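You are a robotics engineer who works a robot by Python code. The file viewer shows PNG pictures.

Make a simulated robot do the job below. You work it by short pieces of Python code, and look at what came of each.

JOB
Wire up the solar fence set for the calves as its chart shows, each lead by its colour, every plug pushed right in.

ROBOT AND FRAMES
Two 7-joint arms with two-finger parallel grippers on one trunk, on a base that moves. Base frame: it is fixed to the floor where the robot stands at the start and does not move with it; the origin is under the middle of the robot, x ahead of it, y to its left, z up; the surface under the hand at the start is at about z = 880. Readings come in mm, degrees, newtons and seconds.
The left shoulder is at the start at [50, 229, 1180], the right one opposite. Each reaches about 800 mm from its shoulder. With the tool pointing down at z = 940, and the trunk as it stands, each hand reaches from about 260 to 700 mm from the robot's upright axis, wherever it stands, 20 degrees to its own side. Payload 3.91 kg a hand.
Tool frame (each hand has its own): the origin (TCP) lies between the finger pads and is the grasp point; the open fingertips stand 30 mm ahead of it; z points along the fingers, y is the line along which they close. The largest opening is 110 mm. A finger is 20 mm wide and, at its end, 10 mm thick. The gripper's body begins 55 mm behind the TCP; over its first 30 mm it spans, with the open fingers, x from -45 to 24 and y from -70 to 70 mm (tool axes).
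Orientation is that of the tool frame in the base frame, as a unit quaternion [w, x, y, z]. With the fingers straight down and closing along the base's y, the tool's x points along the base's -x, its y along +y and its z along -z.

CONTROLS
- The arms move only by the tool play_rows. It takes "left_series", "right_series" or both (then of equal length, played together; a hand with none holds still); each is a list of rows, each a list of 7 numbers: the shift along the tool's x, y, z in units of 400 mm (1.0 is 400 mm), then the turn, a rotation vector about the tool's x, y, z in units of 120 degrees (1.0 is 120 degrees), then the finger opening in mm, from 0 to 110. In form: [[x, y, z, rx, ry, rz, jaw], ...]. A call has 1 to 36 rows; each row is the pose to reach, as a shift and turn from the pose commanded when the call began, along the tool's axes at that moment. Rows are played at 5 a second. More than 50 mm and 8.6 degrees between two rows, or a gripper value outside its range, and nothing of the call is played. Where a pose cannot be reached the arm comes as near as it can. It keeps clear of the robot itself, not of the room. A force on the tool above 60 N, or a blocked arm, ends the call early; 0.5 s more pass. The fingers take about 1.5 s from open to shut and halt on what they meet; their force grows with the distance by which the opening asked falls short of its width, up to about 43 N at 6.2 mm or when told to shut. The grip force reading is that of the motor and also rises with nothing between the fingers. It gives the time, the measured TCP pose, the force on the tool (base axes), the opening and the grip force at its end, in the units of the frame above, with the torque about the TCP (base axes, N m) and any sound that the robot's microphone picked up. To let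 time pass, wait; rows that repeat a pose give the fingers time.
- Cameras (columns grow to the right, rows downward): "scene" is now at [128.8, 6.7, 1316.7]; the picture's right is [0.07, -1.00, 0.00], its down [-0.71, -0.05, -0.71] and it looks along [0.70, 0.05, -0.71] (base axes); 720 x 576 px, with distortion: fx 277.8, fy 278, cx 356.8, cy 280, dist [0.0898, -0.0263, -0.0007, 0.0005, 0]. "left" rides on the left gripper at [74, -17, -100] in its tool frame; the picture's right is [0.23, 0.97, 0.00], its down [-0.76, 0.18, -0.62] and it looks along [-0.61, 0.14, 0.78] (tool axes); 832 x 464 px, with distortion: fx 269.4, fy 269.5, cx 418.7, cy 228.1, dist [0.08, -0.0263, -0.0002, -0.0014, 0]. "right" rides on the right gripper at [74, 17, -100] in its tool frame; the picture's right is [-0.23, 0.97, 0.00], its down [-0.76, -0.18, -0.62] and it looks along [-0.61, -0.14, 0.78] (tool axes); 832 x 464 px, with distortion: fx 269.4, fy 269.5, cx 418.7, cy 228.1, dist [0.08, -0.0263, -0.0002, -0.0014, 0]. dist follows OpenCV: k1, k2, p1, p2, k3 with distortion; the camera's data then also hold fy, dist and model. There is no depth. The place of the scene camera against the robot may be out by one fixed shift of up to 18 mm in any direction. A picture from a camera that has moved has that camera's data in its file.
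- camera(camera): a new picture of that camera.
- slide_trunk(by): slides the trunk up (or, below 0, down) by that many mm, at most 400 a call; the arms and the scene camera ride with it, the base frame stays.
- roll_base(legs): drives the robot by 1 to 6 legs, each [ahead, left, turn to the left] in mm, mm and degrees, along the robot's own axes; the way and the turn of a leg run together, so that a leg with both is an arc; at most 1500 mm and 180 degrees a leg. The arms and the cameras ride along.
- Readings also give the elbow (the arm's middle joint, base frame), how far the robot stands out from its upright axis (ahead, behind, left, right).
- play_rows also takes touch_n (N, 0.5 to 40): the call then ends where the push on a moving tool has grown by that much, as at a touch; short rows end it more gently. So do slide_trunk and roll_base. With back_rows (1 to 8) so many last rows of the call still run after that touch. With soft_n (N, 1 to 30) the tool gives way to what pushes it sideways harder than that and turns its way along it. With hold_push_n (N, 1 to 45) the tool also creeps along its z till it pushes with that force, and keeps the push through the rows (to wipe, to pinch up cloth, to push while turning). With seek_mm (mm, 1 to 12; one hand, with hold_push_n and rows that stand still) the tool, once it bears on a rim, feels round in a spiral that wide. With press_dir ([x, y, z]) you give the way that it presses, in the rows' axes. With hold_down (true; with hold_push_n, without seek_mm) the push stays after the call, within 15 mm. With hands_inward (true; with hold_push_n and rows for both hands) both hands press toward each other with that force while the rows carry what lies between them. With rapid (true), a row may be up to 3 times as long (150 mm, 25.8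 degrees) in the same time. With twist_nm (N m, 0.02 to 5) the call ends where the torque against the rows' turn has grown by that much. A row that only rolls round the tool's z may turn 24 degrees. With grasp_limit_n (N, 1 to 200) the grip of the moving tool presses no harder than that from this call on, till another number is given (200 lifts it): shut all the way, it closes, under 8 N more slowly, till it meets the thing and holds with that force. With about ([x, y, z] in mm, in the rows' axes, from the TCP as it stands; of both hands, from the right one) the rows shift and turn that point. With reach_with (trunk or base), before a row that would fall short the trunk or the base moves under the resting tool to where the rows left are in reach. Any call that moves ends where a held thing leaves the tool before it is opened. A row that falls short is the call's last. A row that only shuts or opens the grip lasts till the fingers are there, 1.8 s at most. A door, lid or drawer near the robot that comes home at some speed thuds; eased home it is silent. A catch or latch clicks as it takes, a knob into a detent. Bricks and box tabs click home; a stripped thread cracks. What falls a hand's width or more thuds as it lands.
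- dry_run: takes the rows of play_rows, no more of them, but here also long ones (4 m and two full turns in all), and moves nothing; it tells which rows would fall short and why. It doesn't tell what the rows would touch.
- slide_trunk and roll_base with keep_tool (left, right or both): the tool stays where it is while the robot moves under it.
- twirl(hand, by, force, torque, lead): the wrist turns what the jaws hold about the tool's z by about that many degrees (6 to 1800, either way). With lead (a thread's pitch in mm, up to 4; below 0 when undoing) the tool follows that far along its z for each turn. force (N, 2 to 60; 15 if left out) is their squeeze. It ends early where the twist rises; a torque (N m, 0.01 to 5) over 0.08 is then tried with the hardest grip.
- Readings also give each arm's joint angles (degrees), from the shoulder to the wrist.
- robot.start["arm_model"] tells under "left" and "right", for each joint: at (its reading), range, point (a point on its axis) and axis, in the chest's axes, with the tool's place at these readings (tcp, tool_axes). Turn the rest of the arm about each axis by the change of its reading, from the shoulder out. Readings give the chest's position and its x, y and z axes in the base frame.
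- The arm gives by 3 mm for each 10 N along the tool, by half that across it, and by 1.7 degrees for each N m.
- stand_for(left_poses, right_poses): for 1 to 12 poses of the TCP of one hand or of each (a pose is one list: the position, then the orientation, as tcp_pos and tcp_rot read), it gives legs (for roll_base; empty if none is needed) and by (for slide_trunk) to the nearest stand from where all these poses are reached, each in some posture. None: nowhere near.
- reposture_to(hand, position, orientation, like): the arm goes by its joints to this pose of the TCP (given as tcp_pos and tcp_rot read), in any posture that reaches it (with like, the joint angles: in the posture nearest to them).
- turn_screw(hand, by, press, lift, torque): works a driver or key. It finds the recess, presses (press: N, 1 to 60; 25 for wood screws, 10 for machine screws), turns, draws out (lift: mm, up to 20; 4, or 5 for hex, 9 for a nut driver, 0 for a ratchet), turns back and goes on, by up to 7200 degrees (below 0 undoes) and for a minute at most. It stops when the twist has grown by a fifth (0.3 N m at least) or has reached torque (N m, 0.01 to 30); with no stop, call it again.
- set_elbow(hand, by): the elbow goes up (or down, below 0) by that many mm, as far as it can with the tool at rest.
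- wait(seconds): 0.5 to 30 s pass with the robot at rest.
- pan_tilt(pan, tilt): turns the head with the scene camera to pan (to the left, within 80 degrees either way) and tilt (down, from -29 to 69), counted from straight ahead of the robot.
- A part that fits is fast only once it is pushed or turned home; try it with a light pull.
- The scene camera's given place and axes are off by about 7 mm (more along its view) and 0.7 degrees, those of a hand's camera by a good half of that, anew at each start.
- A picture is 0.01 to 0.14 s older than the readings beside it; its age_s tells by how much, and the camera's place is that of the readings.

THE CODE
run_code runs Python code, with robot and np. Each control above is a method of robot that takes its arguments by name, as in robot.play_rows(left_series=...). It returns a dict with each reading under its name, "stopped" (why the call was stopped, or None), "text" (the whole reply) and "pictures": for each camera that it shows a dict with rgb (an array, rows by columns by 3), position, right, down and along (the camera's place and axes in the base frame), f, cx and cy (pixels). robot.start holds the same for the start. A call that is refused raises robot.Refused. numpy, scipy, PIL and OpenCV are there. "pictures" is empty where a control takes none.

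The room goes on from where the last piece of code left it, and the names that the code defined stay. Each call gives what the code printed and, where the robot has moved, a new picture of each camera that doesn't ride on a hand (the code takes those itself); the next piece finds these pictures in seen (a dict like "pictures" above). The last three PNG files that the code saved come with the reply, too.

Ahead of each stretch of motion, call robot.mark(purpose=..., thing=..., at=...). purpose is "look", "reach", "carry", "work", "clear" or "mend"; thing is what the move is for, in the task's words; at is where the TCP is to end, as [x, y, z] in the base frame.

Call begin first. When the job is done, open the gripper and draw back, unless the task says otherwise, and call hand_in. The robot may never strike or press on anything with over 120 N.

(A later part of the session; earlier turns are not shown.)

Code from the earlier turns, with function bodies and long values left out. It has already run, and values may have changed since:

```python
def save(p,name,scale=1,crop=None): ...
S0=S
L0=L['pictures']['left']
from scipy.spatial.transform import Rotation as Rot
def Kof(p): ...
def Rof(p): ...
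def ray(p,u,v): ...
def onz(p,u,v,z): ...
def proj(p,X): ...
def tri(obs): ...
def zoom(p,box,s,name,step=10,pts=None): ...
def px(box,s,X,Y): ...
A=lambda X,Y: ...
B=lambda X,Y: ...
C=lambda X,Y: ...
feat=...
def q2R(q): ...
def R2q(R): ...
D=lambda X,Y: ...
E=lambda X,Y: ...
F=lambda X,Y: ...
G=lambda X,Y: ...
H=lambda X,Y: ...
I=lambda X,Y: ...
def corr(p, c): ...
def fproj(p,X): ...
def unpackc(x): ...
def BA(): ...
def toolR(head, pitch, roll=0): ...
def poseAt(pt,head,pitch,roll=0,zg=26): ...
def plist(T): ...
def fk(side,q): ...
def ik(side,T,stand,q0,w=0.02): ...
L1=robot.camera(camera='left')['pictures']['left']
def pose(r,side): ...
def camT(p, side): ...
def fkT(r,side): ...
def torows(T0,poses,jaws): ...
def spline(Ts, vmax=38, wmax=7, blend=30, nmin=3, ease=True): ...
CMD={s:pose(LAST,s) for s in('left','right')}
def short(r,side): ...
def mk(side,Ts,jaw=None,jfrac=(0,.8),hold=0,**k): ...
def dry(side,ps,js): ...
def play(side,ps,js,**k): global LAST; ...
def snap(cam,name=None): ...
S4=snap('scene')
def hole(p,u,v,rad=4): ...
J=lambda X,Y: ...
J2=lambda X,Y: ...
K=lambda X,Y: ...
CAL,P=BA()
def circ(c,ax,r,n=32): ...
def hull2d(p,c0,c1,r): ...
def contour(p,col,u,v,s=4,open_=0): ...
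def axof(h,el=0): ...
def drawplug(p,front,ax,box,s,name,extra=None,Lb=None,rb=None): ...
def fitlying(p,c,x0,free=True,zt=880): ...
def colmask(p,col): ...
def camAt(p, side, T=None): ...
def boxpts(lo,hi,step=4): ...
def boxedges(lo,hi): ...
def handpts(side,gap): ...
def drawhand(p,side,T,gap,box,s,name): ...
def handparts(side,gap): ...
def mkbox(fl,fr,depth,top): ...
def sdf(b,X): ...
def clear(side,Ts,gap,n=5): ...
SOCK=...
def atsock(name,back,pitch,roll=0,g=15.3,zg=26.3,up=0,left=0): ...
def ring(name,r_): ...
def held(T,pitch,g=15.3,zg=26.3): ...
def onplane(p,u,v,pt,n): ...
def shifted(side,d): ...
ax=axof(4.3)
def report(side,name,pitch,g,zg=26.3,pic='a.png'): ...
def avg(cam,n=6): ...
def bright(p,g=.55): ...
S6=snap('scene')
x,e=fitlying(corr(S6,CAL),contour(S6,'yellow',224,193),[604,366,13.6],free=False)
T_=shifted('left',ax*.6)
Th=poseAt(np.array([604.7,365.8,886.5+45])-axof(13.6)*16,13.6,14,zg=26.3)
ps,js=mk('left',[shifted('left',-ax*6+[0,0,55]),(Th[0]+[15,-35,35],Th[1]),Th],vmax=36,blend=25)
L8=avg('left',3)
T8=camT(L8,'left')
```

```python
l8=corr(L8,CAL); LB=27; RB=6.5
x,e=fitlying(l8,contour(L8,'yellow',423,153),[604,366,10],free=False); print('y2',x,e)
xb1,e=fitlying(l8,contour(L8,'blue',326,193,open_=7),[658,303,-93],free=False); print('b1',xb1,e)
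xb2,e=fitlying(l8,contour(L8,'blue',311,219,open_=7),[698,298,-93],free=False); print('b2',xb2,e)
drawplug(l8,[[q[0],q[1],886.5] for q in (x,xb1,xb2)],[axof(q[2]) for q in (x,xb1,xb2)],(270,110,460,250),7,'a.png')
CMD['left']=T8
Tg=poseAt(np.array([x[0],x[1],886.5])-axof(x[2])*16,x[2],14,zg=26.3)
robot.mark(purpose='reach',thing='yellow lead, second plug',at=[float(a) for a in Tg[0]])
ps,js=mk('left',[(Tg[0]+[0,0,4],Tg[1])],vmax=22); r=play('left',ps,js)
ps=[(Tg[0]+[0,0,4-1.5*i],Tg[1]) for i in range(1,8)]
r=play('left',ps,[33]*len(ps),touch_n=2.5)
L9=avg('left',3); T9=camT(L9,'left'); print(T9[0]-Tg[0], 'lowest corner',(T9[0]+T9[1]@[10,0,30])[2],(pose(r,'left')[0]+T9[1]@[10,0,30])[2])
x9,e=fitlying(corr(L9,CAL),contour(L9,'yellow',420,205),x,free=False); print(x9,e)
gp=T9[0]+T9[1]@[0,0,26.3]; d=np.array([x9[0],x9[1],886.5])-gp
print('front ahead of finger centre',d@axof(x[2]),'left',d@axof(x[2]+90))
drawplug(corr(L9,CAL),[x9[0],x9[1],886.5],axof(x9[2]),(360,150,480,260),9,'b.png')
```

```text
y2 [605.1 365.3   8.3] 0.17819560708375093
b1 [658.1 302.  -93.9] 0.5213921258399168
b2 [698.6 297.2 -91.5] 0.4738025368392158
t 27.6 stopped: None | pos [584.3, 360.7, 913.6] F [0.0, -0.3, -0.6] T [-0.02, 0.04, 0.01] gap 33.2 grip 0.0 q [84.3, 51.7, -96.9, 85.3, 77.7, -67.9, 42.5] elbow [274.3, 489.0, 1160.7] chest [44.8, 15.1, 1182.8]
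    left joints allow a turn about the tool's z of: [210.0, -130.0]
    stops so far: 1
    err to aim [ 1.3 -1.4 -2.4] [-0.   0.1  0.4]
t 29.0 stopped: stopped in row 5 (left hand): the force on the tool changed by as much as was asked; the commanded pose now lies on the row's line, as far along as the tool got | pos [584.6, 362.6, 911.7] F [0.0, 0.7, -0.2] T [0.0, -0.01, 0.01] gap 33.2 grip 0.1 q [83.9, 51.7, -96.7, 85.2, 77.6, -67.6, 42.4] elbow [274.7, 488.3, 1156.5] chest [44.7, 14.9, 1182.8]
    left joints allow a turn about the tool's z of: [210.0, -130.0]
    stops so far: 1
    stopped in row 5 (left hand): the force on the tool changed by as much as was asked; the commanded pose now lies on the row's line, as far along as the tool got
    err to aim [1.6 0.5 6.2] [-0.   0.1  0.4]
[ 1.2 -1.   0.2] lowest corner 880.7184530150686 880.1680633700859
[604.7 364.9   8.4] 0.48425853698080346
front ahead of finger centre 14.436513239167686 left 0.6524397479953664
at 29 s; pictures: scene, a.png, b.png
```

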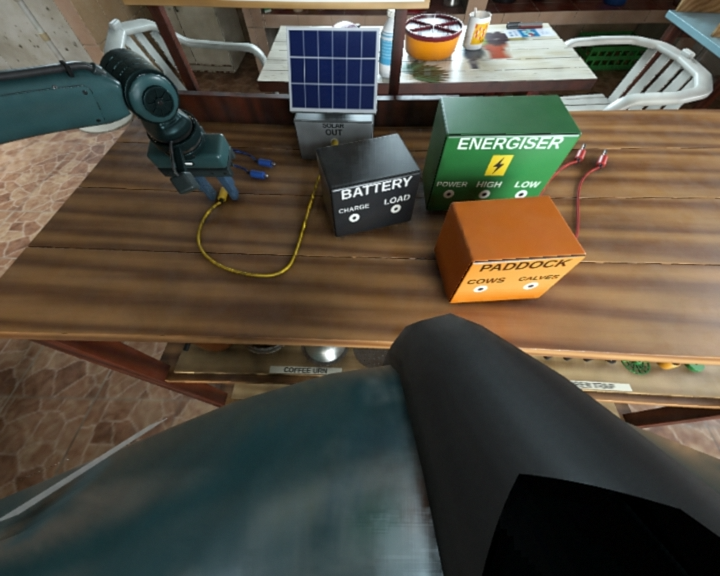

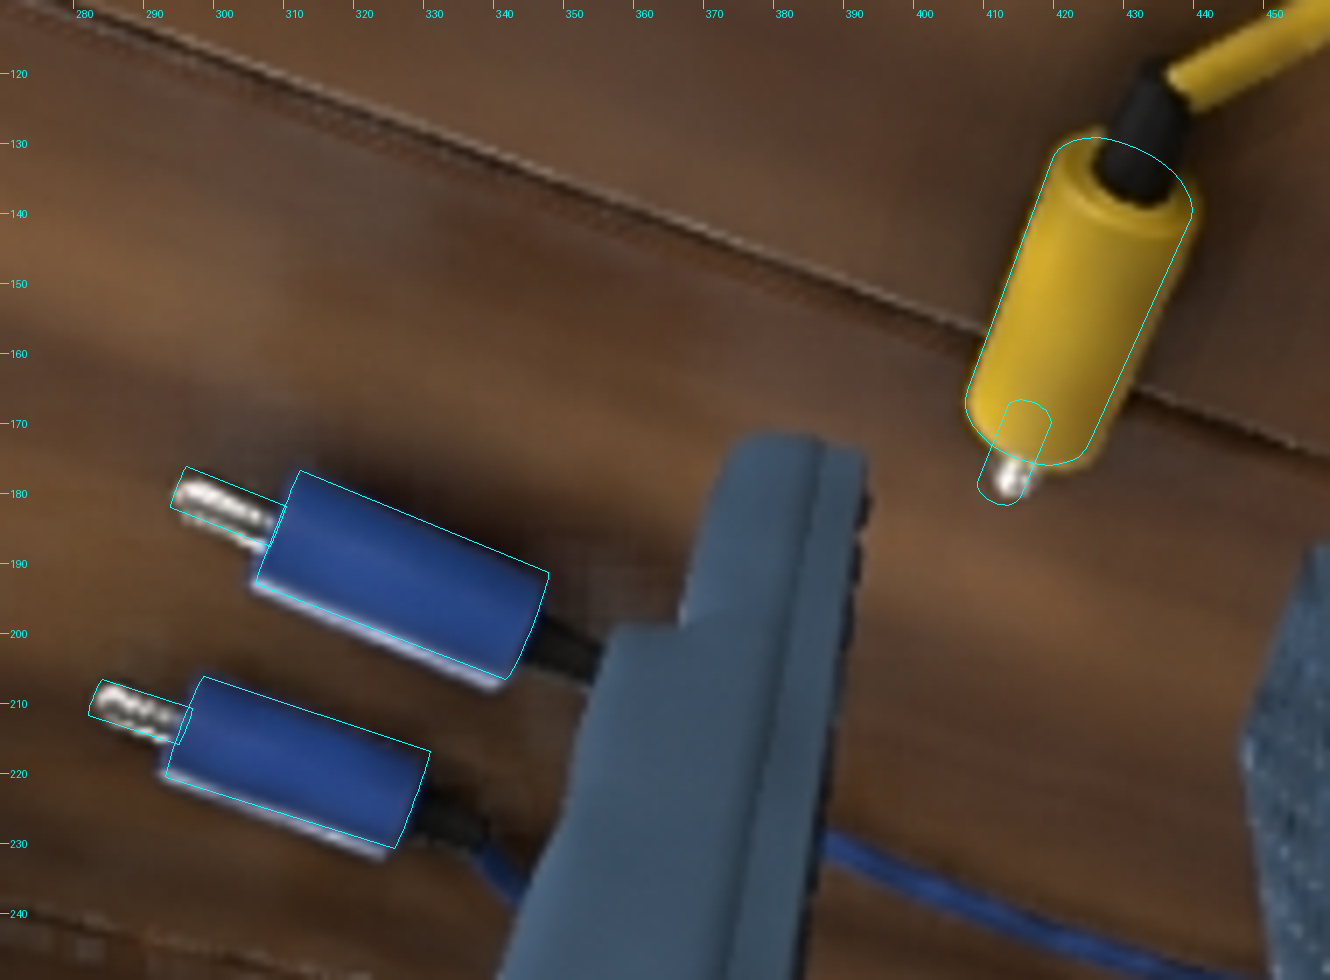

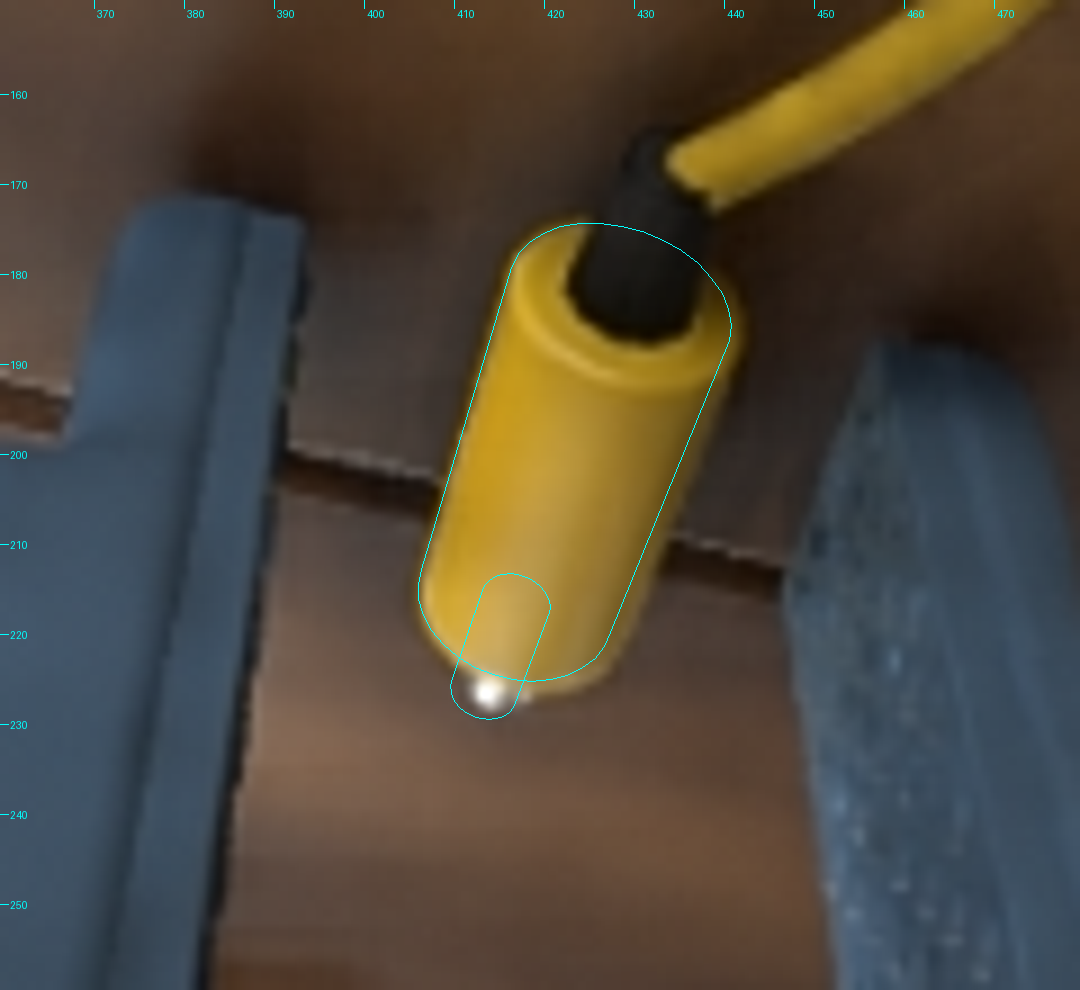

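```python
RB=7; LB=27.5
CMD['left']=(T9[0],T9[1])
h=x9[2]
Tn=shifted('left',-axof(h)*1.0+axof(h+90)*0.8+[0,0,0.5])
robot.mark(purpose='reach',thing='yellow lead, second plug',at=[float(a) for a in Tn[0]])
r=play('left',[Tn,Tn],[24,0])
L10=avg('left',3)
f4,a4=held((np.zeros(3),np.eye(3)),14,16.3,26.0)
drawplug(camAt(L10,'left'),f4,a4,(380,155,470,245),12,'a.png')
SOCK['CHARGE']=(np.array([522.8,87.8,924.3]),23.5)
Tpre=atsock('CHARGE',20,14,0,g=16.3,zg=26,left=-4)
ps,js=mk('left',[shifted('left',[-15,-8,55]),atsock('CHARGE',55,14,0,up=35,left=70),atsock('CHARGE',32,14,0,up=6,left=4),Tpre],jaw=0,vmax=32,blend=30)
clear('left',ps,13,8); dry('left',ps,js)
```

```text
t 29.7 stopped: None | pos [583.1, 361.6, 909.8] F [0.3, 0.1, 0.0] T [-0.02, 0.02, 0.03] gap 12.4 grip 42.7 q [83.9, 52.0, -96.7, 85.4, 77.5, -67.6, 42.4] elbow [277.5, 491.4, 1155.1] chest [44.8, 15.0, 1182.8]
    left joints allow a turn about the tool's z of: [210.0, -130.0]
    stops so far: 1
    err to aim [ 0.  -0.2 -3. ] [-0.1  0.1  0. ]
f1-table 11.2@0; f2-table 11.2@0; f1u-table 28.4@0; f2u-table 28.4@0; f1-battery 30.1@15; f2-battery 30.1@15; body-battery 30.7@15; f1u-battery 33.5@15
16 rows; every row is in reach
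at 30 s; pictures: scene, a.png
```

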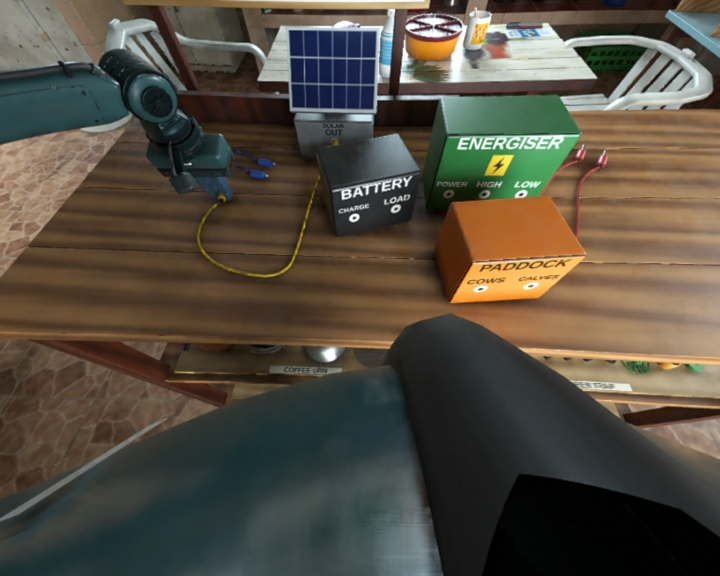

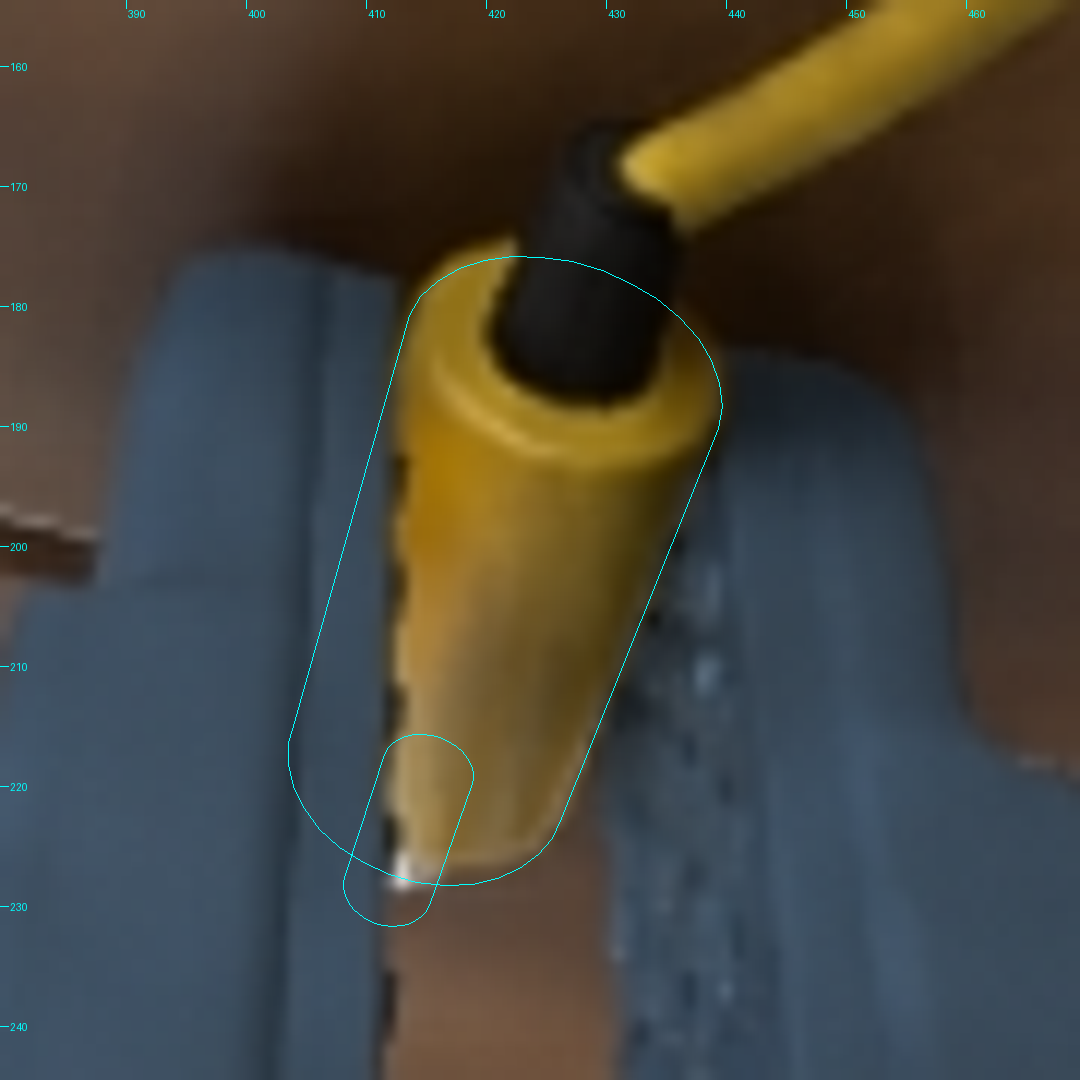

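```python
G,ZG=14.6,26.0
Tpre=atsock('CHARGE',20,14,0,g=G,zg=ZG,left=-4)
ps,js=mk('left',[shifted('left',[-15,-8,55]),atsock('CHARGE',55,14,0,up=35,left=70),atsock('CHARGE',32,14,0,up=6,left=4),Tpre],jaw=0,vmax=32,blend=30)
robot.mark(purpose='carry',thing='yellow lead, second plug to BATTERY CHARGE',at=[float(a) for a in Tpre[0]])
r=play('left',ps,js)
L11=avg('left',3); T11=camT(L11,'left'); print(T11[0]-Tpre[0])
f,a=held(T11,14,G,ZG)
drawplug(corr(L11,CAL),f,a,(370,160,470,270),11,'a.png',extra=[ring('CHARGE',3),ring('CHARGE',9)])
zoom(L11,(0,0,832,464),2,'b.png',40,fproj(corr(L11,CAL),np.array([P[k] for k in ('LOAD','bat_fbl','bat_fbr','POWER','HIGH','en_fbl')])))
```

```text
t 33.3 stopped: None | pos [487.1, 68.2, 948.8] F [-0.1, 0.3, -0.2] T [0.03, 0.01, 0.0] gap 12.4 grip 42.6 q [86.8, 18.5, -95.6, 102.0, 72.3, -87.5, 105.1] elbow [376.8, 343.8, 1165.0] chest [44.7, 14.0, 1184.6]
    left joints allow a turn about the tool's z of: [280.0, -70.0]
    stops so far: 1
    err to aim [ 0.2  0.4 -0.7] [-0.3  0.2 -0. ]
[0.3 1.3 0.1]
at 33 s; pictures: scene, a.png, b.png
```

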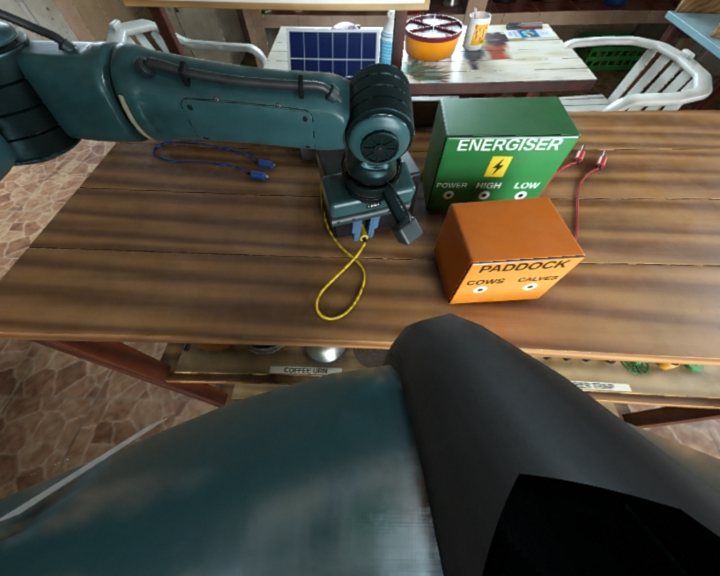

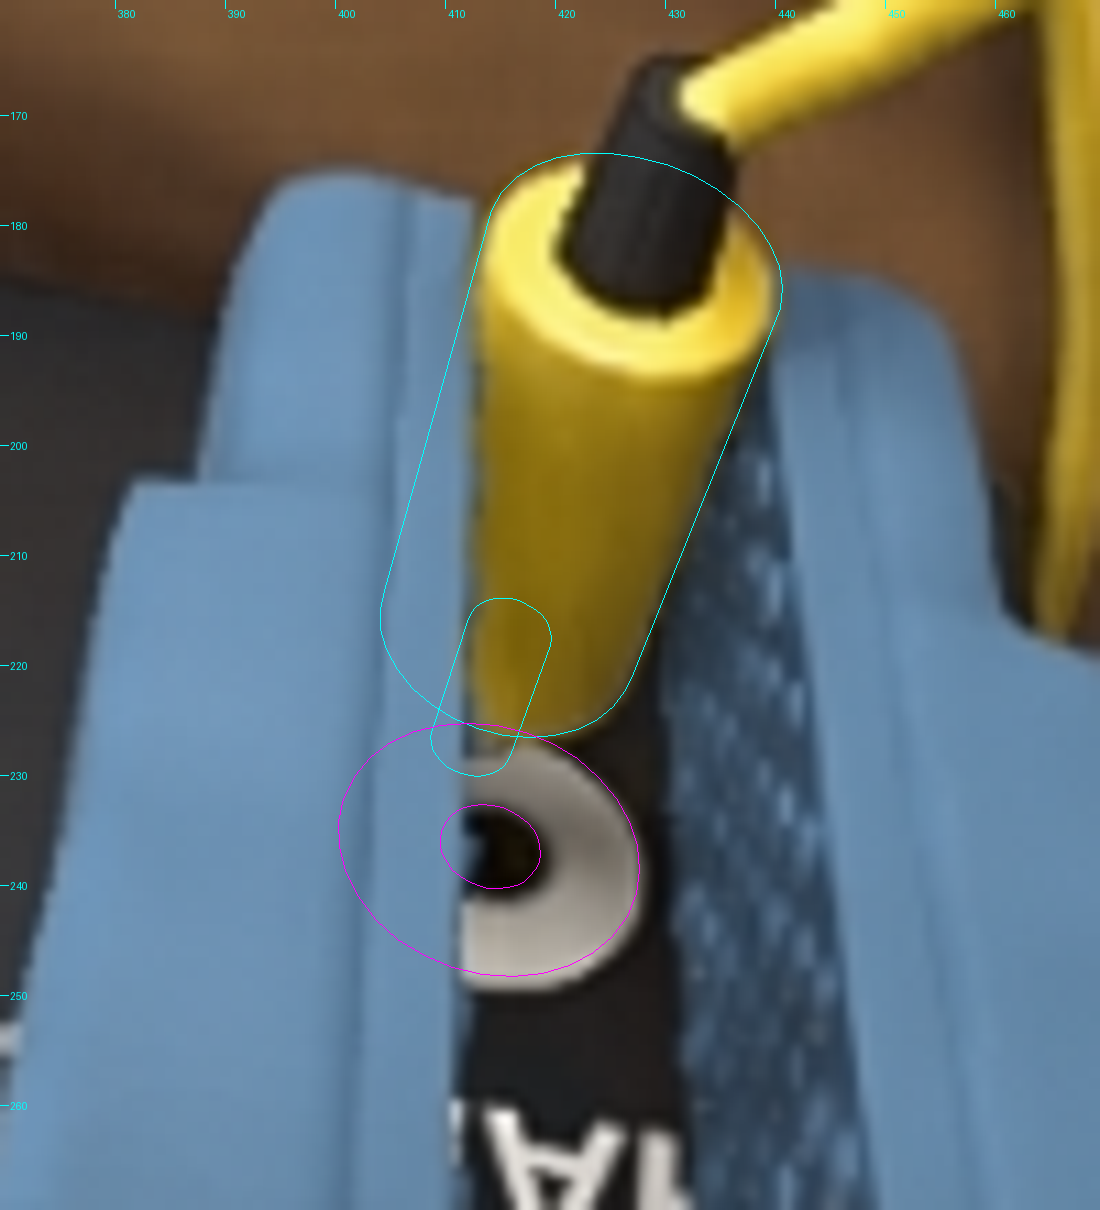

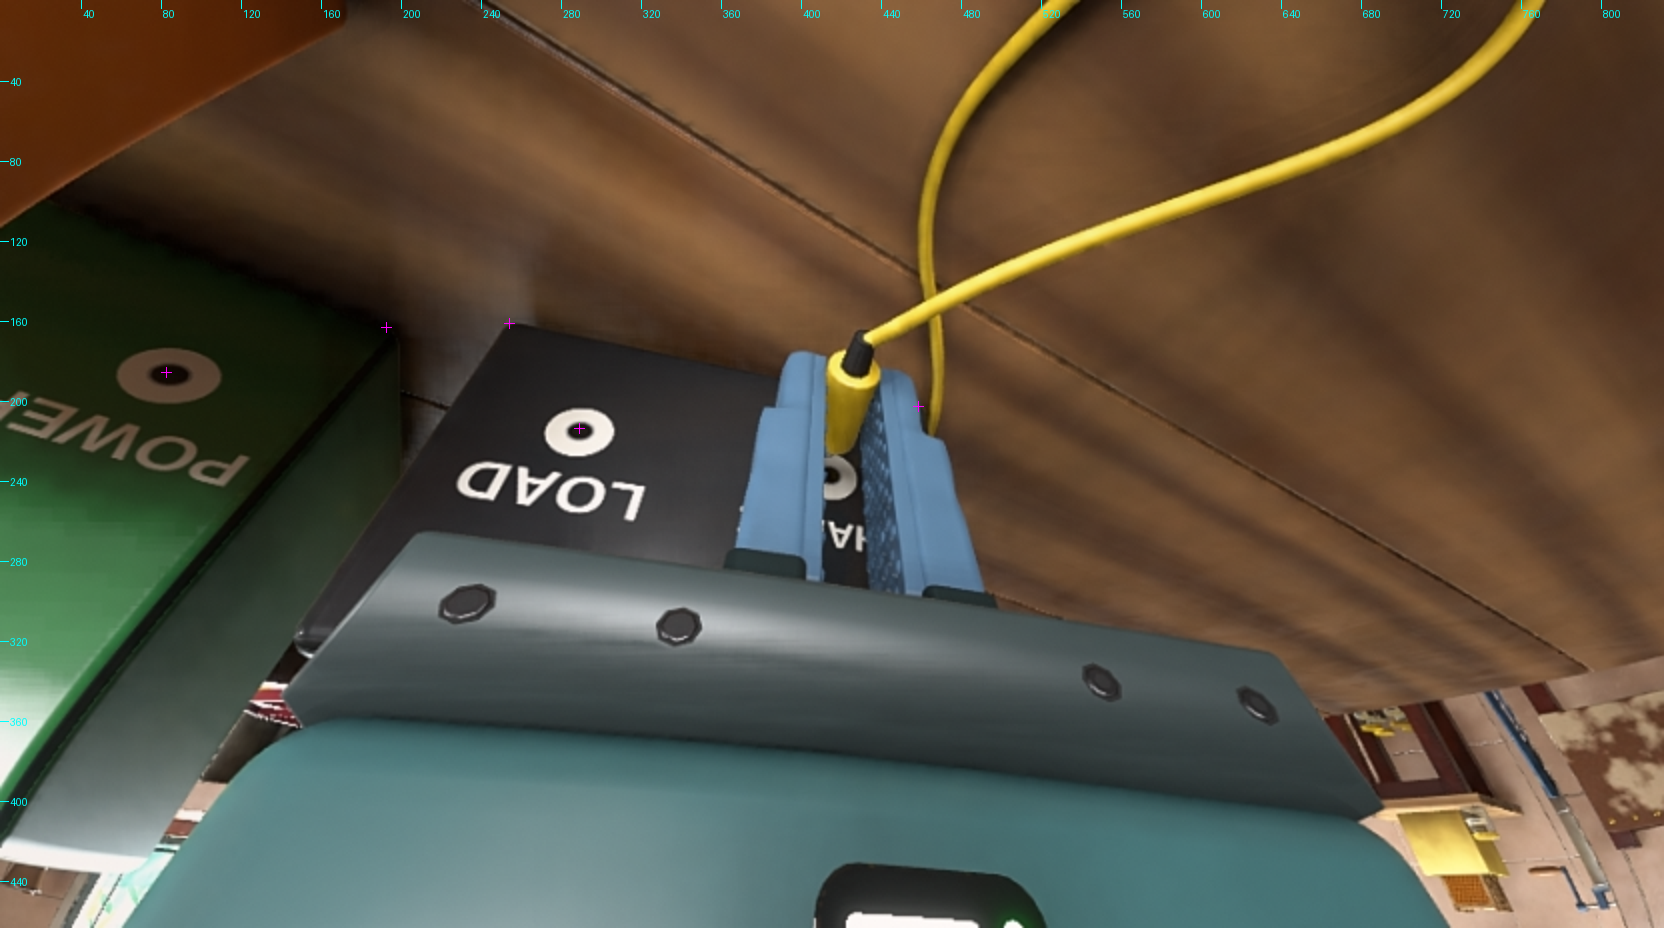

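```python
l11=corr(L11,CAL); hu=(414.6,237.6)
print('on plane',onplane(l11,*hu,SOCK['CHARGE'][0],axof(23.5)),'on z',onz(l11,*hu,924.5))
hl=hole(L11,289.5,215,9); hp=hole(L11,84,187,12); print(hl,hp)
print('LOAD z',onz(l11,*hl,924.5),'tri',tri([(l11,)+hl,(corr(L1,CAL),)+feat['LOAD'][2][1:]]),tri([(l11,)+hl,(corr(S4,CAL),)+feat['LOAD'][4][1:]]))
print('POWER z',onz(l11,*hp,924.5),'tri',tri([(l11,)+hp,(corr(L0,CAL),)+feat['POWER'][1][1:]]),tri([(l11,)+hp,(corr(S0,CAL),)+feat['POWER'][0][1:]]))
a_=onz(l11,*px((0,0),2,520,324),880); b_=onz(l11,*px((0,0),2,770,376),880); print('bottom edge',a_,b_,np.degrees(np.arctan2(*(b_-a_)[[1,0]]))-90,'offset from socket plane',(a_-SOCK['CHARGE'][0])@axof(23.5),(b_-SOCK['CHARGE'][0])@axof(23.5))
print('tip',f+a*10)
```

```text
on plane [522.6  88.2 925.1] on z [523.4  88.7 924.5]
(289.53977969319413, 215.08665108146238) (84.52178894613355, 186.89078764612483)
LOAD z [552.6  18.5 924.5] tri (array([553.6,  18.8, 923.5]), [0.3, 0.3]) (array([551.4,  18.2, 925.5]), [0.3, 0.3])
POWER z [598.8 -72.9 924.5] tri (array([599.9, -73.4, 924. ]), [0.0, 0.0]) (array([600.8, -74. , 923.3]), [0.2, 0.2])
bottom edge [571.1 -10.5 880. ] [537.6  68.  880. ] 23.076344046322276 offset from socket plane 5.06726678057909 5.698014746773492
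tip [515.5  81.3 924.4]
at 33 s; pictures: none, as the robot has not moved
```

```python
def insert(side,name,Hh,tip,T,touch=14,extra=4.5):
    h=SOCK[name][1]; SOCK[name]=(np.array(Hh,float),h); ax=axof(h)
    d=Hh-tip; along=d@ax; lat=d-along*ax; print('along',along,'lat',lat)
    robot.mark(purpose='work',thing='plug into '+name,at=[float(x) for x in T[0]+d+ax*10])
    ps=[shifted(side,lat*k+ax*t) for k,t in ((.5,(along-3)*.25),(1,(along-3)*.6),(1,along-3))]+[shifted(side,lat+ax*t) for t in np.arange(along-1.4,along+10+extra,1.6)]
    Rk=CMD[side][1]
    r=play(side,ps,[0]*len(ps),touch_n=touch)
    CMD[side]=(CMD[side][0],Rk)
    return r
r=insert('left','CHARGE',np.array([523.2,88.6,924.7]),f+a*10,T11)
L12,T12=report('left','CHARGE',14,G,ZG)
```

```text
along 10.007891006753301 lat [-1.4  3.3  0.3]
t 36.4 stopped: None | pos [501.3, 79.5, 950.2] F [-8.8, -3.6, 0.1] T [-0.06, 0.22, -0.02] gap 12.4 grip 43.1 q [86.7, 19.8, -95.0, 99.3, 73.1, -86.7, 100.9] elbow [376.6, 348.2, 1166.2] chest [43.6, 14.5, 1183.9]
    left joints allow a turn about the tool's z of: [270.0, -90.0]
    heard: snap
    stops so far: 1
    err to aim [-5.2 -0.8  0.3] [-0.5  0.9 -0.5]
body front to face: cam 2.0, tcp 3.3 left -1.0 up 0.4 push 9.5
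at 36 s; pictures: scene, a.png
```

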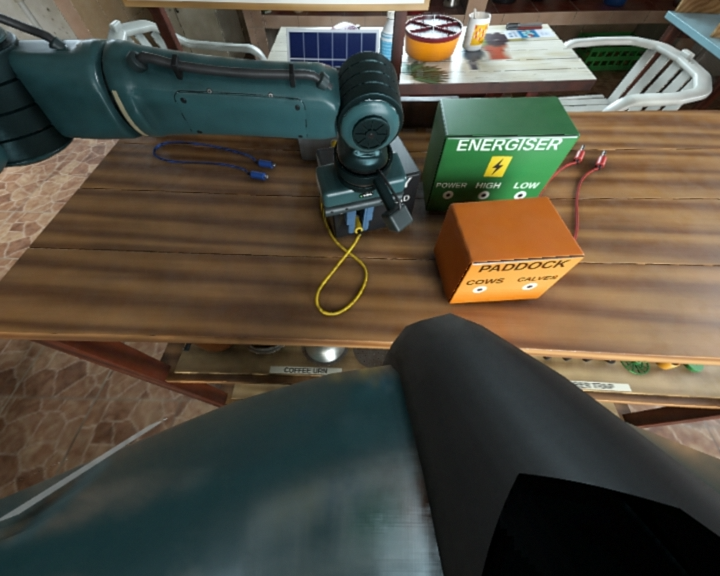

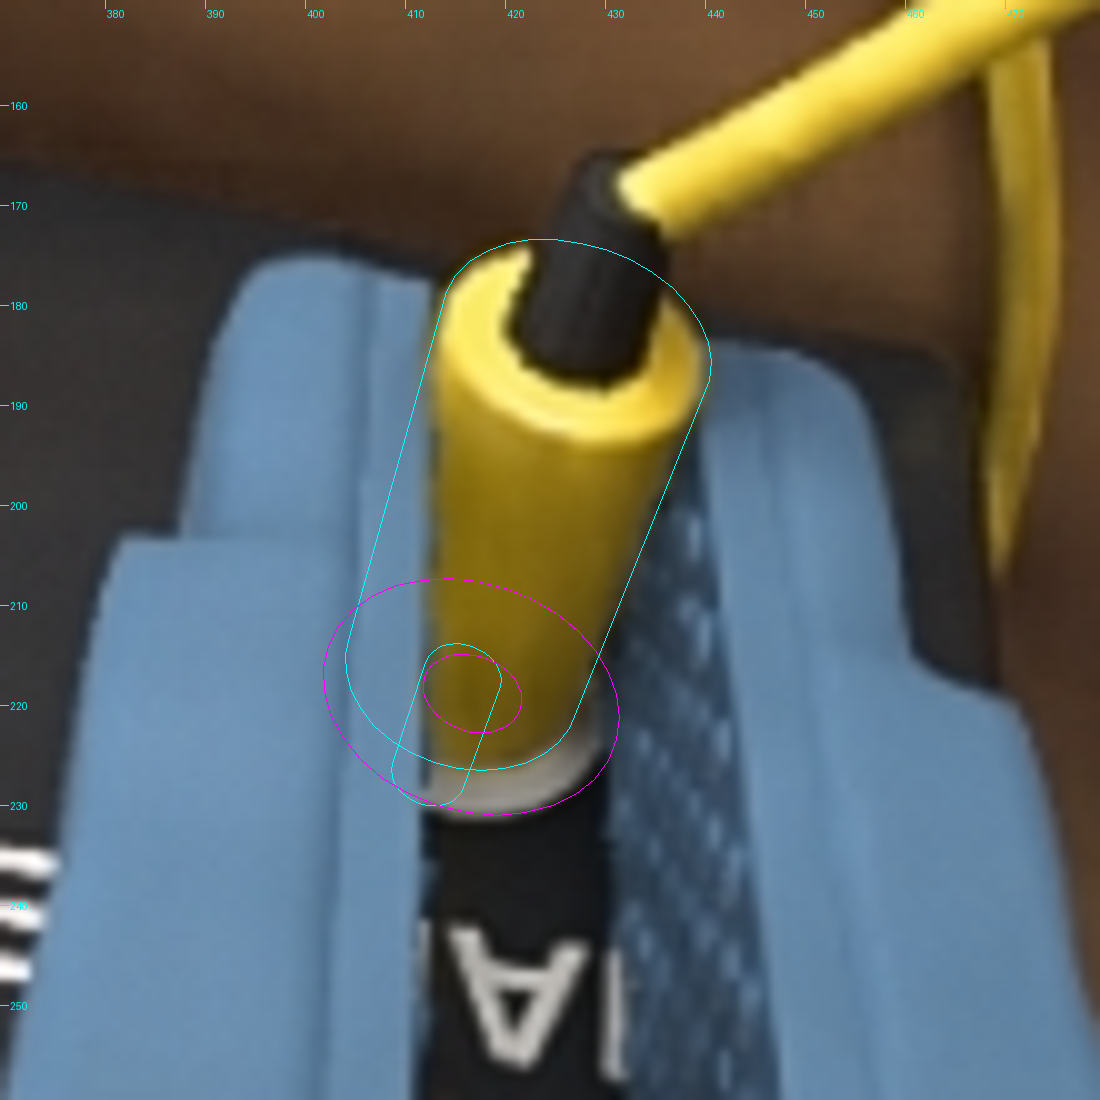

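```python
ax=axof(23.5)
robot.mark(purpose='work',thing='yellow plug home in BATTERY CHARGE',at=[float(x) for x in T12[0]+ax])
ps=[shifted('left',ax*t) for t in (1,2,3,3,3)]
Rk=CMD['left'][1]
r=play('left',ps,[0]*len(ps),touch_n=9); CMD['left']=(CMD['left'][0],Rk)
L13,T13=report('left','CHARGE',14,G,ZG)
```

```text
t 37.6 stopped: None | pos [502.5, 78.5, 950.4] F [-11.3, -4.8, 0.0] T [-0.09, 0.2, -0.06] gap 12.4 grip 42.9 q [86.6, 19.8, -95.0, 98.9, 73.2, -86.6, 100.4] elbow [376.6, 348.2, 1166.2] chest [43.1, 14.4, 1183.9]
    left_mean force: [-11.12, -4.72, 0.69]
    right_mean force: [0.16, 0.11, 0.3]
    left joints allow a turn about the tool's z of: [270.0, -90.0]
    stops so far: 1
    err to aim [-6.8 -3.   0.5] [-0.5  1.  -0.4]
body front to face: cam 1.0, tcp 2.6 left -0.7 up -1.7 push 12.3
at 38 s; pictures: scene, a.png
```

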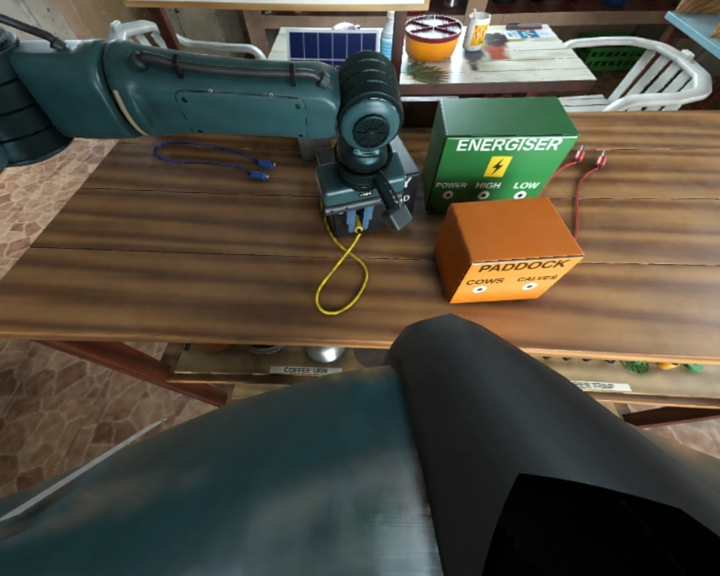

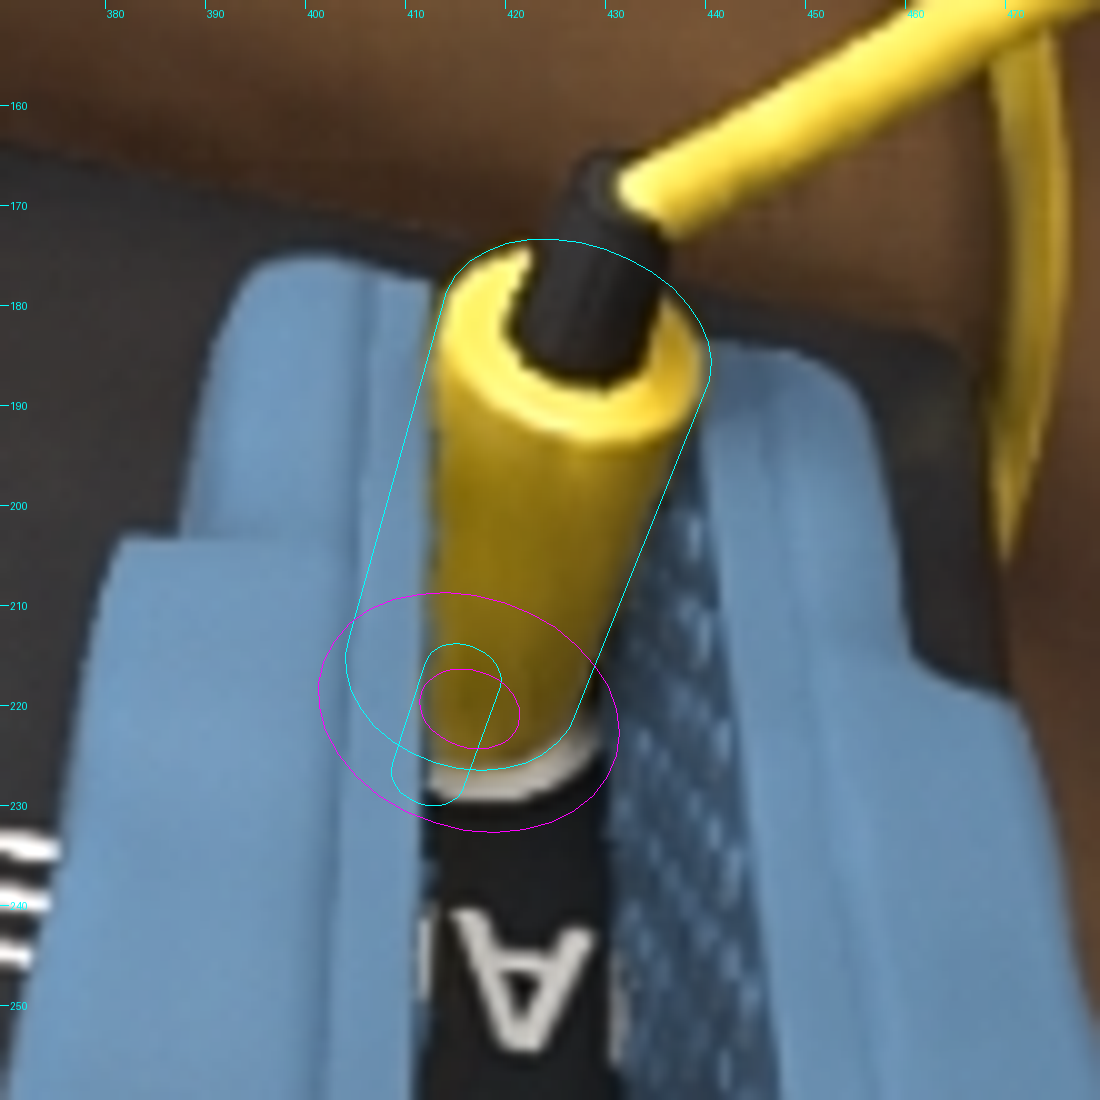

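```python
ps=[shifted('left',ax*t) for t in (1.2,2.4,2.4,2.4)]
r=play('left',ps,[0]*len(ps),touch_n=9); CMD['left']=(CMD['left'][0],Rk)
L14=avg('left',3)
def edgev(p,u=417,v0=222,v1=238):
    a=p['rgb'][v0:v1,u-1:u+2].astype(float).mean(1); print(' '.join('%d:%d,%d,%d'%(v0+i,*a[i]) for i in range(len(a))))
edgev(L13); edgev(L14)
zoom(L14,(370,150,480,260),8,'a.png')
```

```text
t 38.6 stopped: None | pos [502.6, 78.6, 950.5] F [-13.8, -6.5, 0.9] T [-0.08, 0.26, -0.01] gap 12.4 grip 42.8 q [86.6, 19.8, -94.9, 98.7, 73.4, -86.6, 100.1] elbow [376.6, 348.2, 1166.2] chest [42.2, 15.3, 1185.0]
    left_mean force: [-14.06, -6.52, 0.78]
    right_mean force: [0.08, 0.13, 0.0]
    left joints allow a turn about the tool's z of: [270.0, -90.0]
    stops so far: 1
    err to aim [-8.9 -3.9  0.6] [-0.5  1.1 -0.5]
222:113,92,20 223:117,95,23 224:120,97,28 225:116,95,33 226:123,107,62 227:155,144,118 228:165,159,146 229:165,160,153 230:45,43,39 231:23,21,19 232:29,29,27 233:29,29,27 234:30,30,28 235:30,30,29 236:32,31,30 237:31,31,30
222:112,91,20 223:116,94,23 224:118,96,27 225:113,93,32 226:120,105,60 227:153,144,118 228:163,157,144 229:162,158,151 230:44,41,37 231:23,21,19 232:29,28,26 233:29,28,27 234:29,28,27 235:30,29,29 236:31,30,29 237:32,31,30
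at 39 s; pictures: scene, a.png
```

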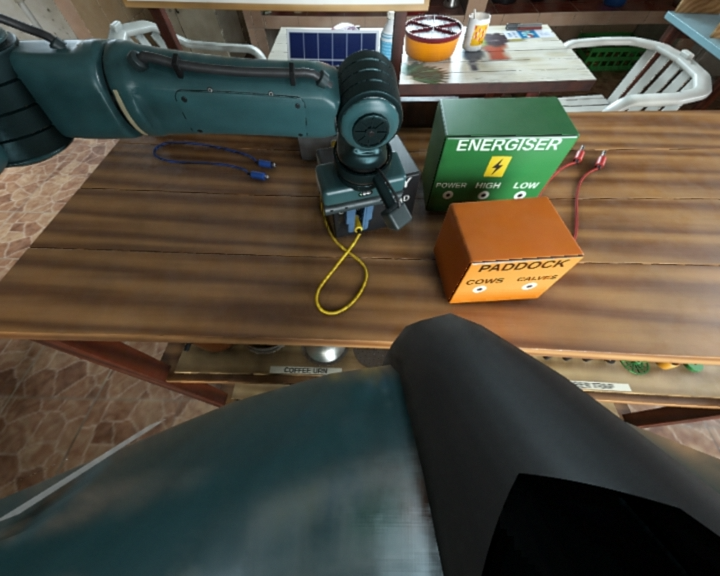

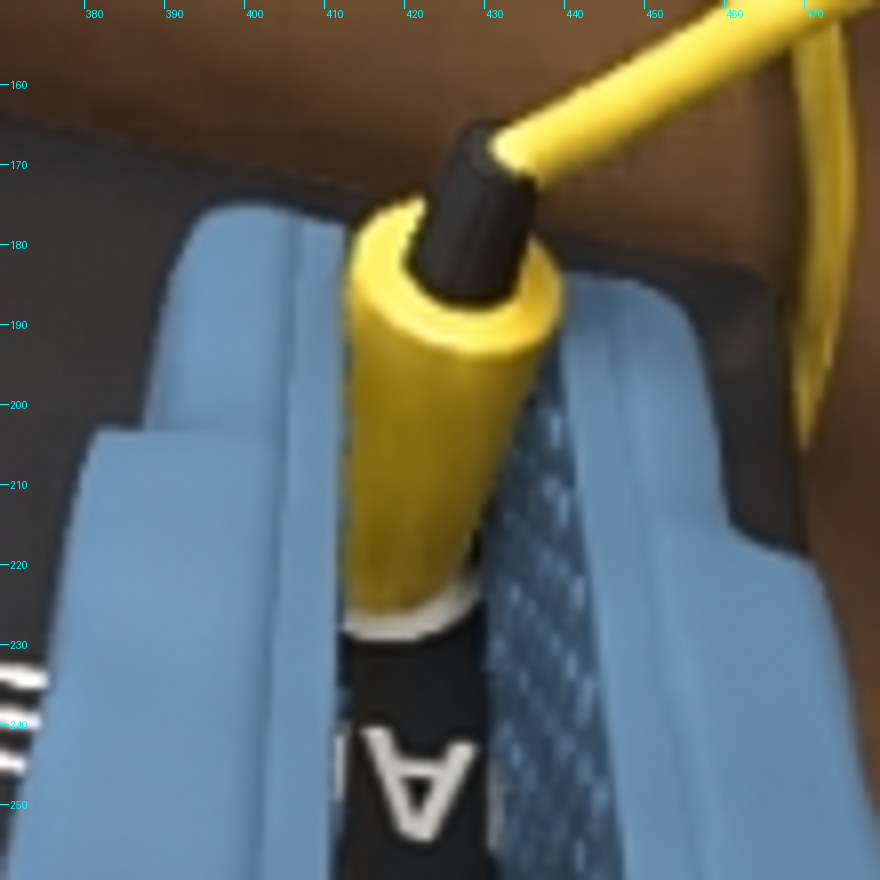

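```python
robot.mark(purpose='work',thing='yellow plug in BATTERY CHARGE, light pull',at=[float(x) for x in T12[0]])
ps=[shifted('left',-ax*t) for t in (4,8,11,12,12,12)]
r=play('left',ps,[0]*len(ps))
edgev(avg('left',3))
Tb1=poseAt(np.array([658.6,302,887+45])-axof(-93.5)*15.5,-93.5,14,zg=26.3)
ps,js=mk('left',[shifted('left',-ax*12+[0,0,50]),poseAt((520,215,985),-25,14),(Tb1[0]+[-12,0,22],Tb1[1]),Tb1,(Tb1[0]-[0,0,45],Tb1[1])],jaw=33,vmax=40,wmax=7.5,blend=25)
clear('left',ps[:-3],33,6); dry('left',ps,js)
lp=[poseAt((699,312,887),-92,18),poseAt((699,312,940),-92,18),atsock('POWER',0,18),atsock('POWER',20,18,up=90)]
print(robot.stand_for(left_poses=[plist(T) for T in lp])['text'])
```

```text
t 39.9 stopped: None | pos [502.0, 78.3, 949.9] F [6.0, -0.1, -1.9] T [-0.02, -0.13, -0.1] gap 12.4 grip 42.8 q [86.6, 19.8, -95.1, 100.1, 71.8, -86.9, 101.9] elbow [376.2, 347.4, 1164.0] chest [44.7, 14.6, 1184.9]
    left_mean force: [6.34, -1.14, -0.78]
    right_mean force: [-0.25, -0.34, 0.18]
    left joints allow a turn about the tool's z of: [270.0, -70.0]
    stops so far: 1
    err to aim [1.5 0.6 0. ] [-0.3 -0.2 -0.2]
222:111,90,18 223:115,92,21 224:117,94,25 225:113,92,31 226:117,100,55 227:151,140,113 228:163,157,143 229:163,158,150 230:66,64,59 231:25,24,21 232:28,27,25 233:30,29,27 234:30,29,28 235:30,30,28 236:31,31,29 237:31,30,29
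f2-battery -2.6@4; f2u-battery 7.2@4; f1-battery 9.6@3; f1u-battery 12.2@3; body-battery 38.6@0; f1-table 51.6@0
21 rows; every row is in reach
legs: [[-75.0, 150.0, 0.0], [0.0, 0.0, -60.0]]
by: 0.0
at 40 s; pictures: scene
```

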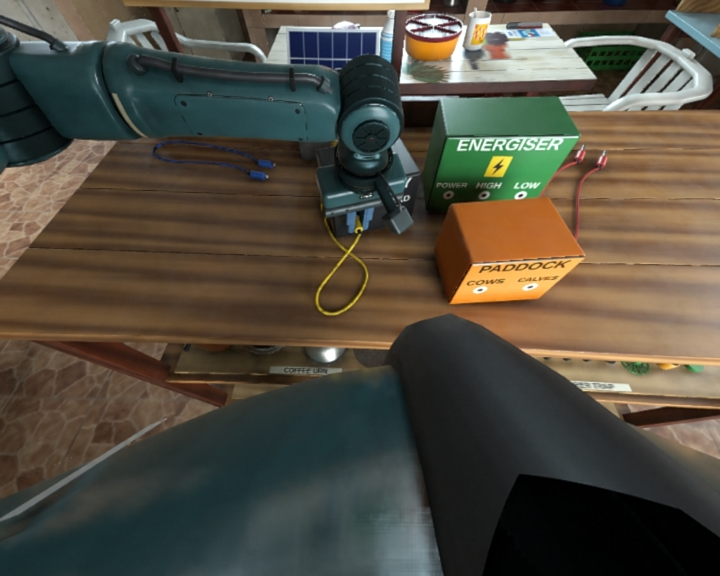

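```python
robot.mark(purpose='clear',thing='yellow plug in BATTERY CHARGE',at=[float(x) for x in CMD['left'][0]+[0,0,50]])
r=play('left',[shifted('left',ax*3.5),shifted('left',ax*3.5)],[0,33])
ps,js=mk('left',[shifted('left',-ax*16+[0,0,52]),poseAt((488,200,985),-18,14),(Tb1[0]+[-14,0,22],Tb1[1]),Tb1],jaw=33,vmax=40,wmax=7.5,blend=22)
clear('left',ps,33,6)
robot.mark(purpose='reach',thing='blue lead, first plug',at=[float(x) for x in Tb1[0]])
r=play('left',ps,js)
L15=avg('left',3); T15=camT(L15,'left'); print(T15[0]-Tb1[0],np.degrees(Rot.from_matrix(T15[1]@Tb1[1].T).as_rotvec()))
drawplug(corr(L15,CAL),[[658.6,302,887],[699,297.2,887]],[axof(-93.5),axof(-92)],(360,100,520,230),8,'b.png')
zoom(L15,(0,0,832,464),2,'c.png',40)
```

```text
t 40.6 stopped: None | pos [502.0, 79.3, 949.3] F [0.2, -0.3, -0.2] T [-0.02, 0.0, -0.02] gap 33.5 grip 0.0 q [86.5, 20.0, -95.0, 99.7, 72.3, -86.9, 101.4] elbow [376.2, 347.4, 1164.0] chest [46.0, 15.5, 1184.4]
    left joints allow a turn about the tool's z of: [270.0, -90.0]
    stops so far: 1
    err to aim [-1.7  0.2 -0.6] [-0.4  0.2 -0.1]
f2-battery 9.9@4; f1-battery 12.5@0; f2u-battery 15.8@4; f1u-battery 15.9@0; body-battery 37.8@0; f1-table 46.0@19
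t 45.0 stopped: None | pos [659.9, 325.0, 956.7] F [0.7, -0.3, 0.3] T [0.05, 0.01, 0.04] gap 33.5 grip 0.1 q [84.4, 25.4, -84.9, 33.5, 99.3, -87.5, -89.2] elbow [363.3, 376.0, 1156.5] chest [45.0, 15.0, 1182.1]
    left joints allow a turn about the tool's z of: [80.0, -260.0]
    stops so far: 1
    err to aim [-0.   1.2 -0.8] [-0.4  0.5 -0.1]
[-0.5  0.2 -1.4] [-0.3  0.4 -0.2]
at 45 s; pictures: scene, b.png, c.png
```

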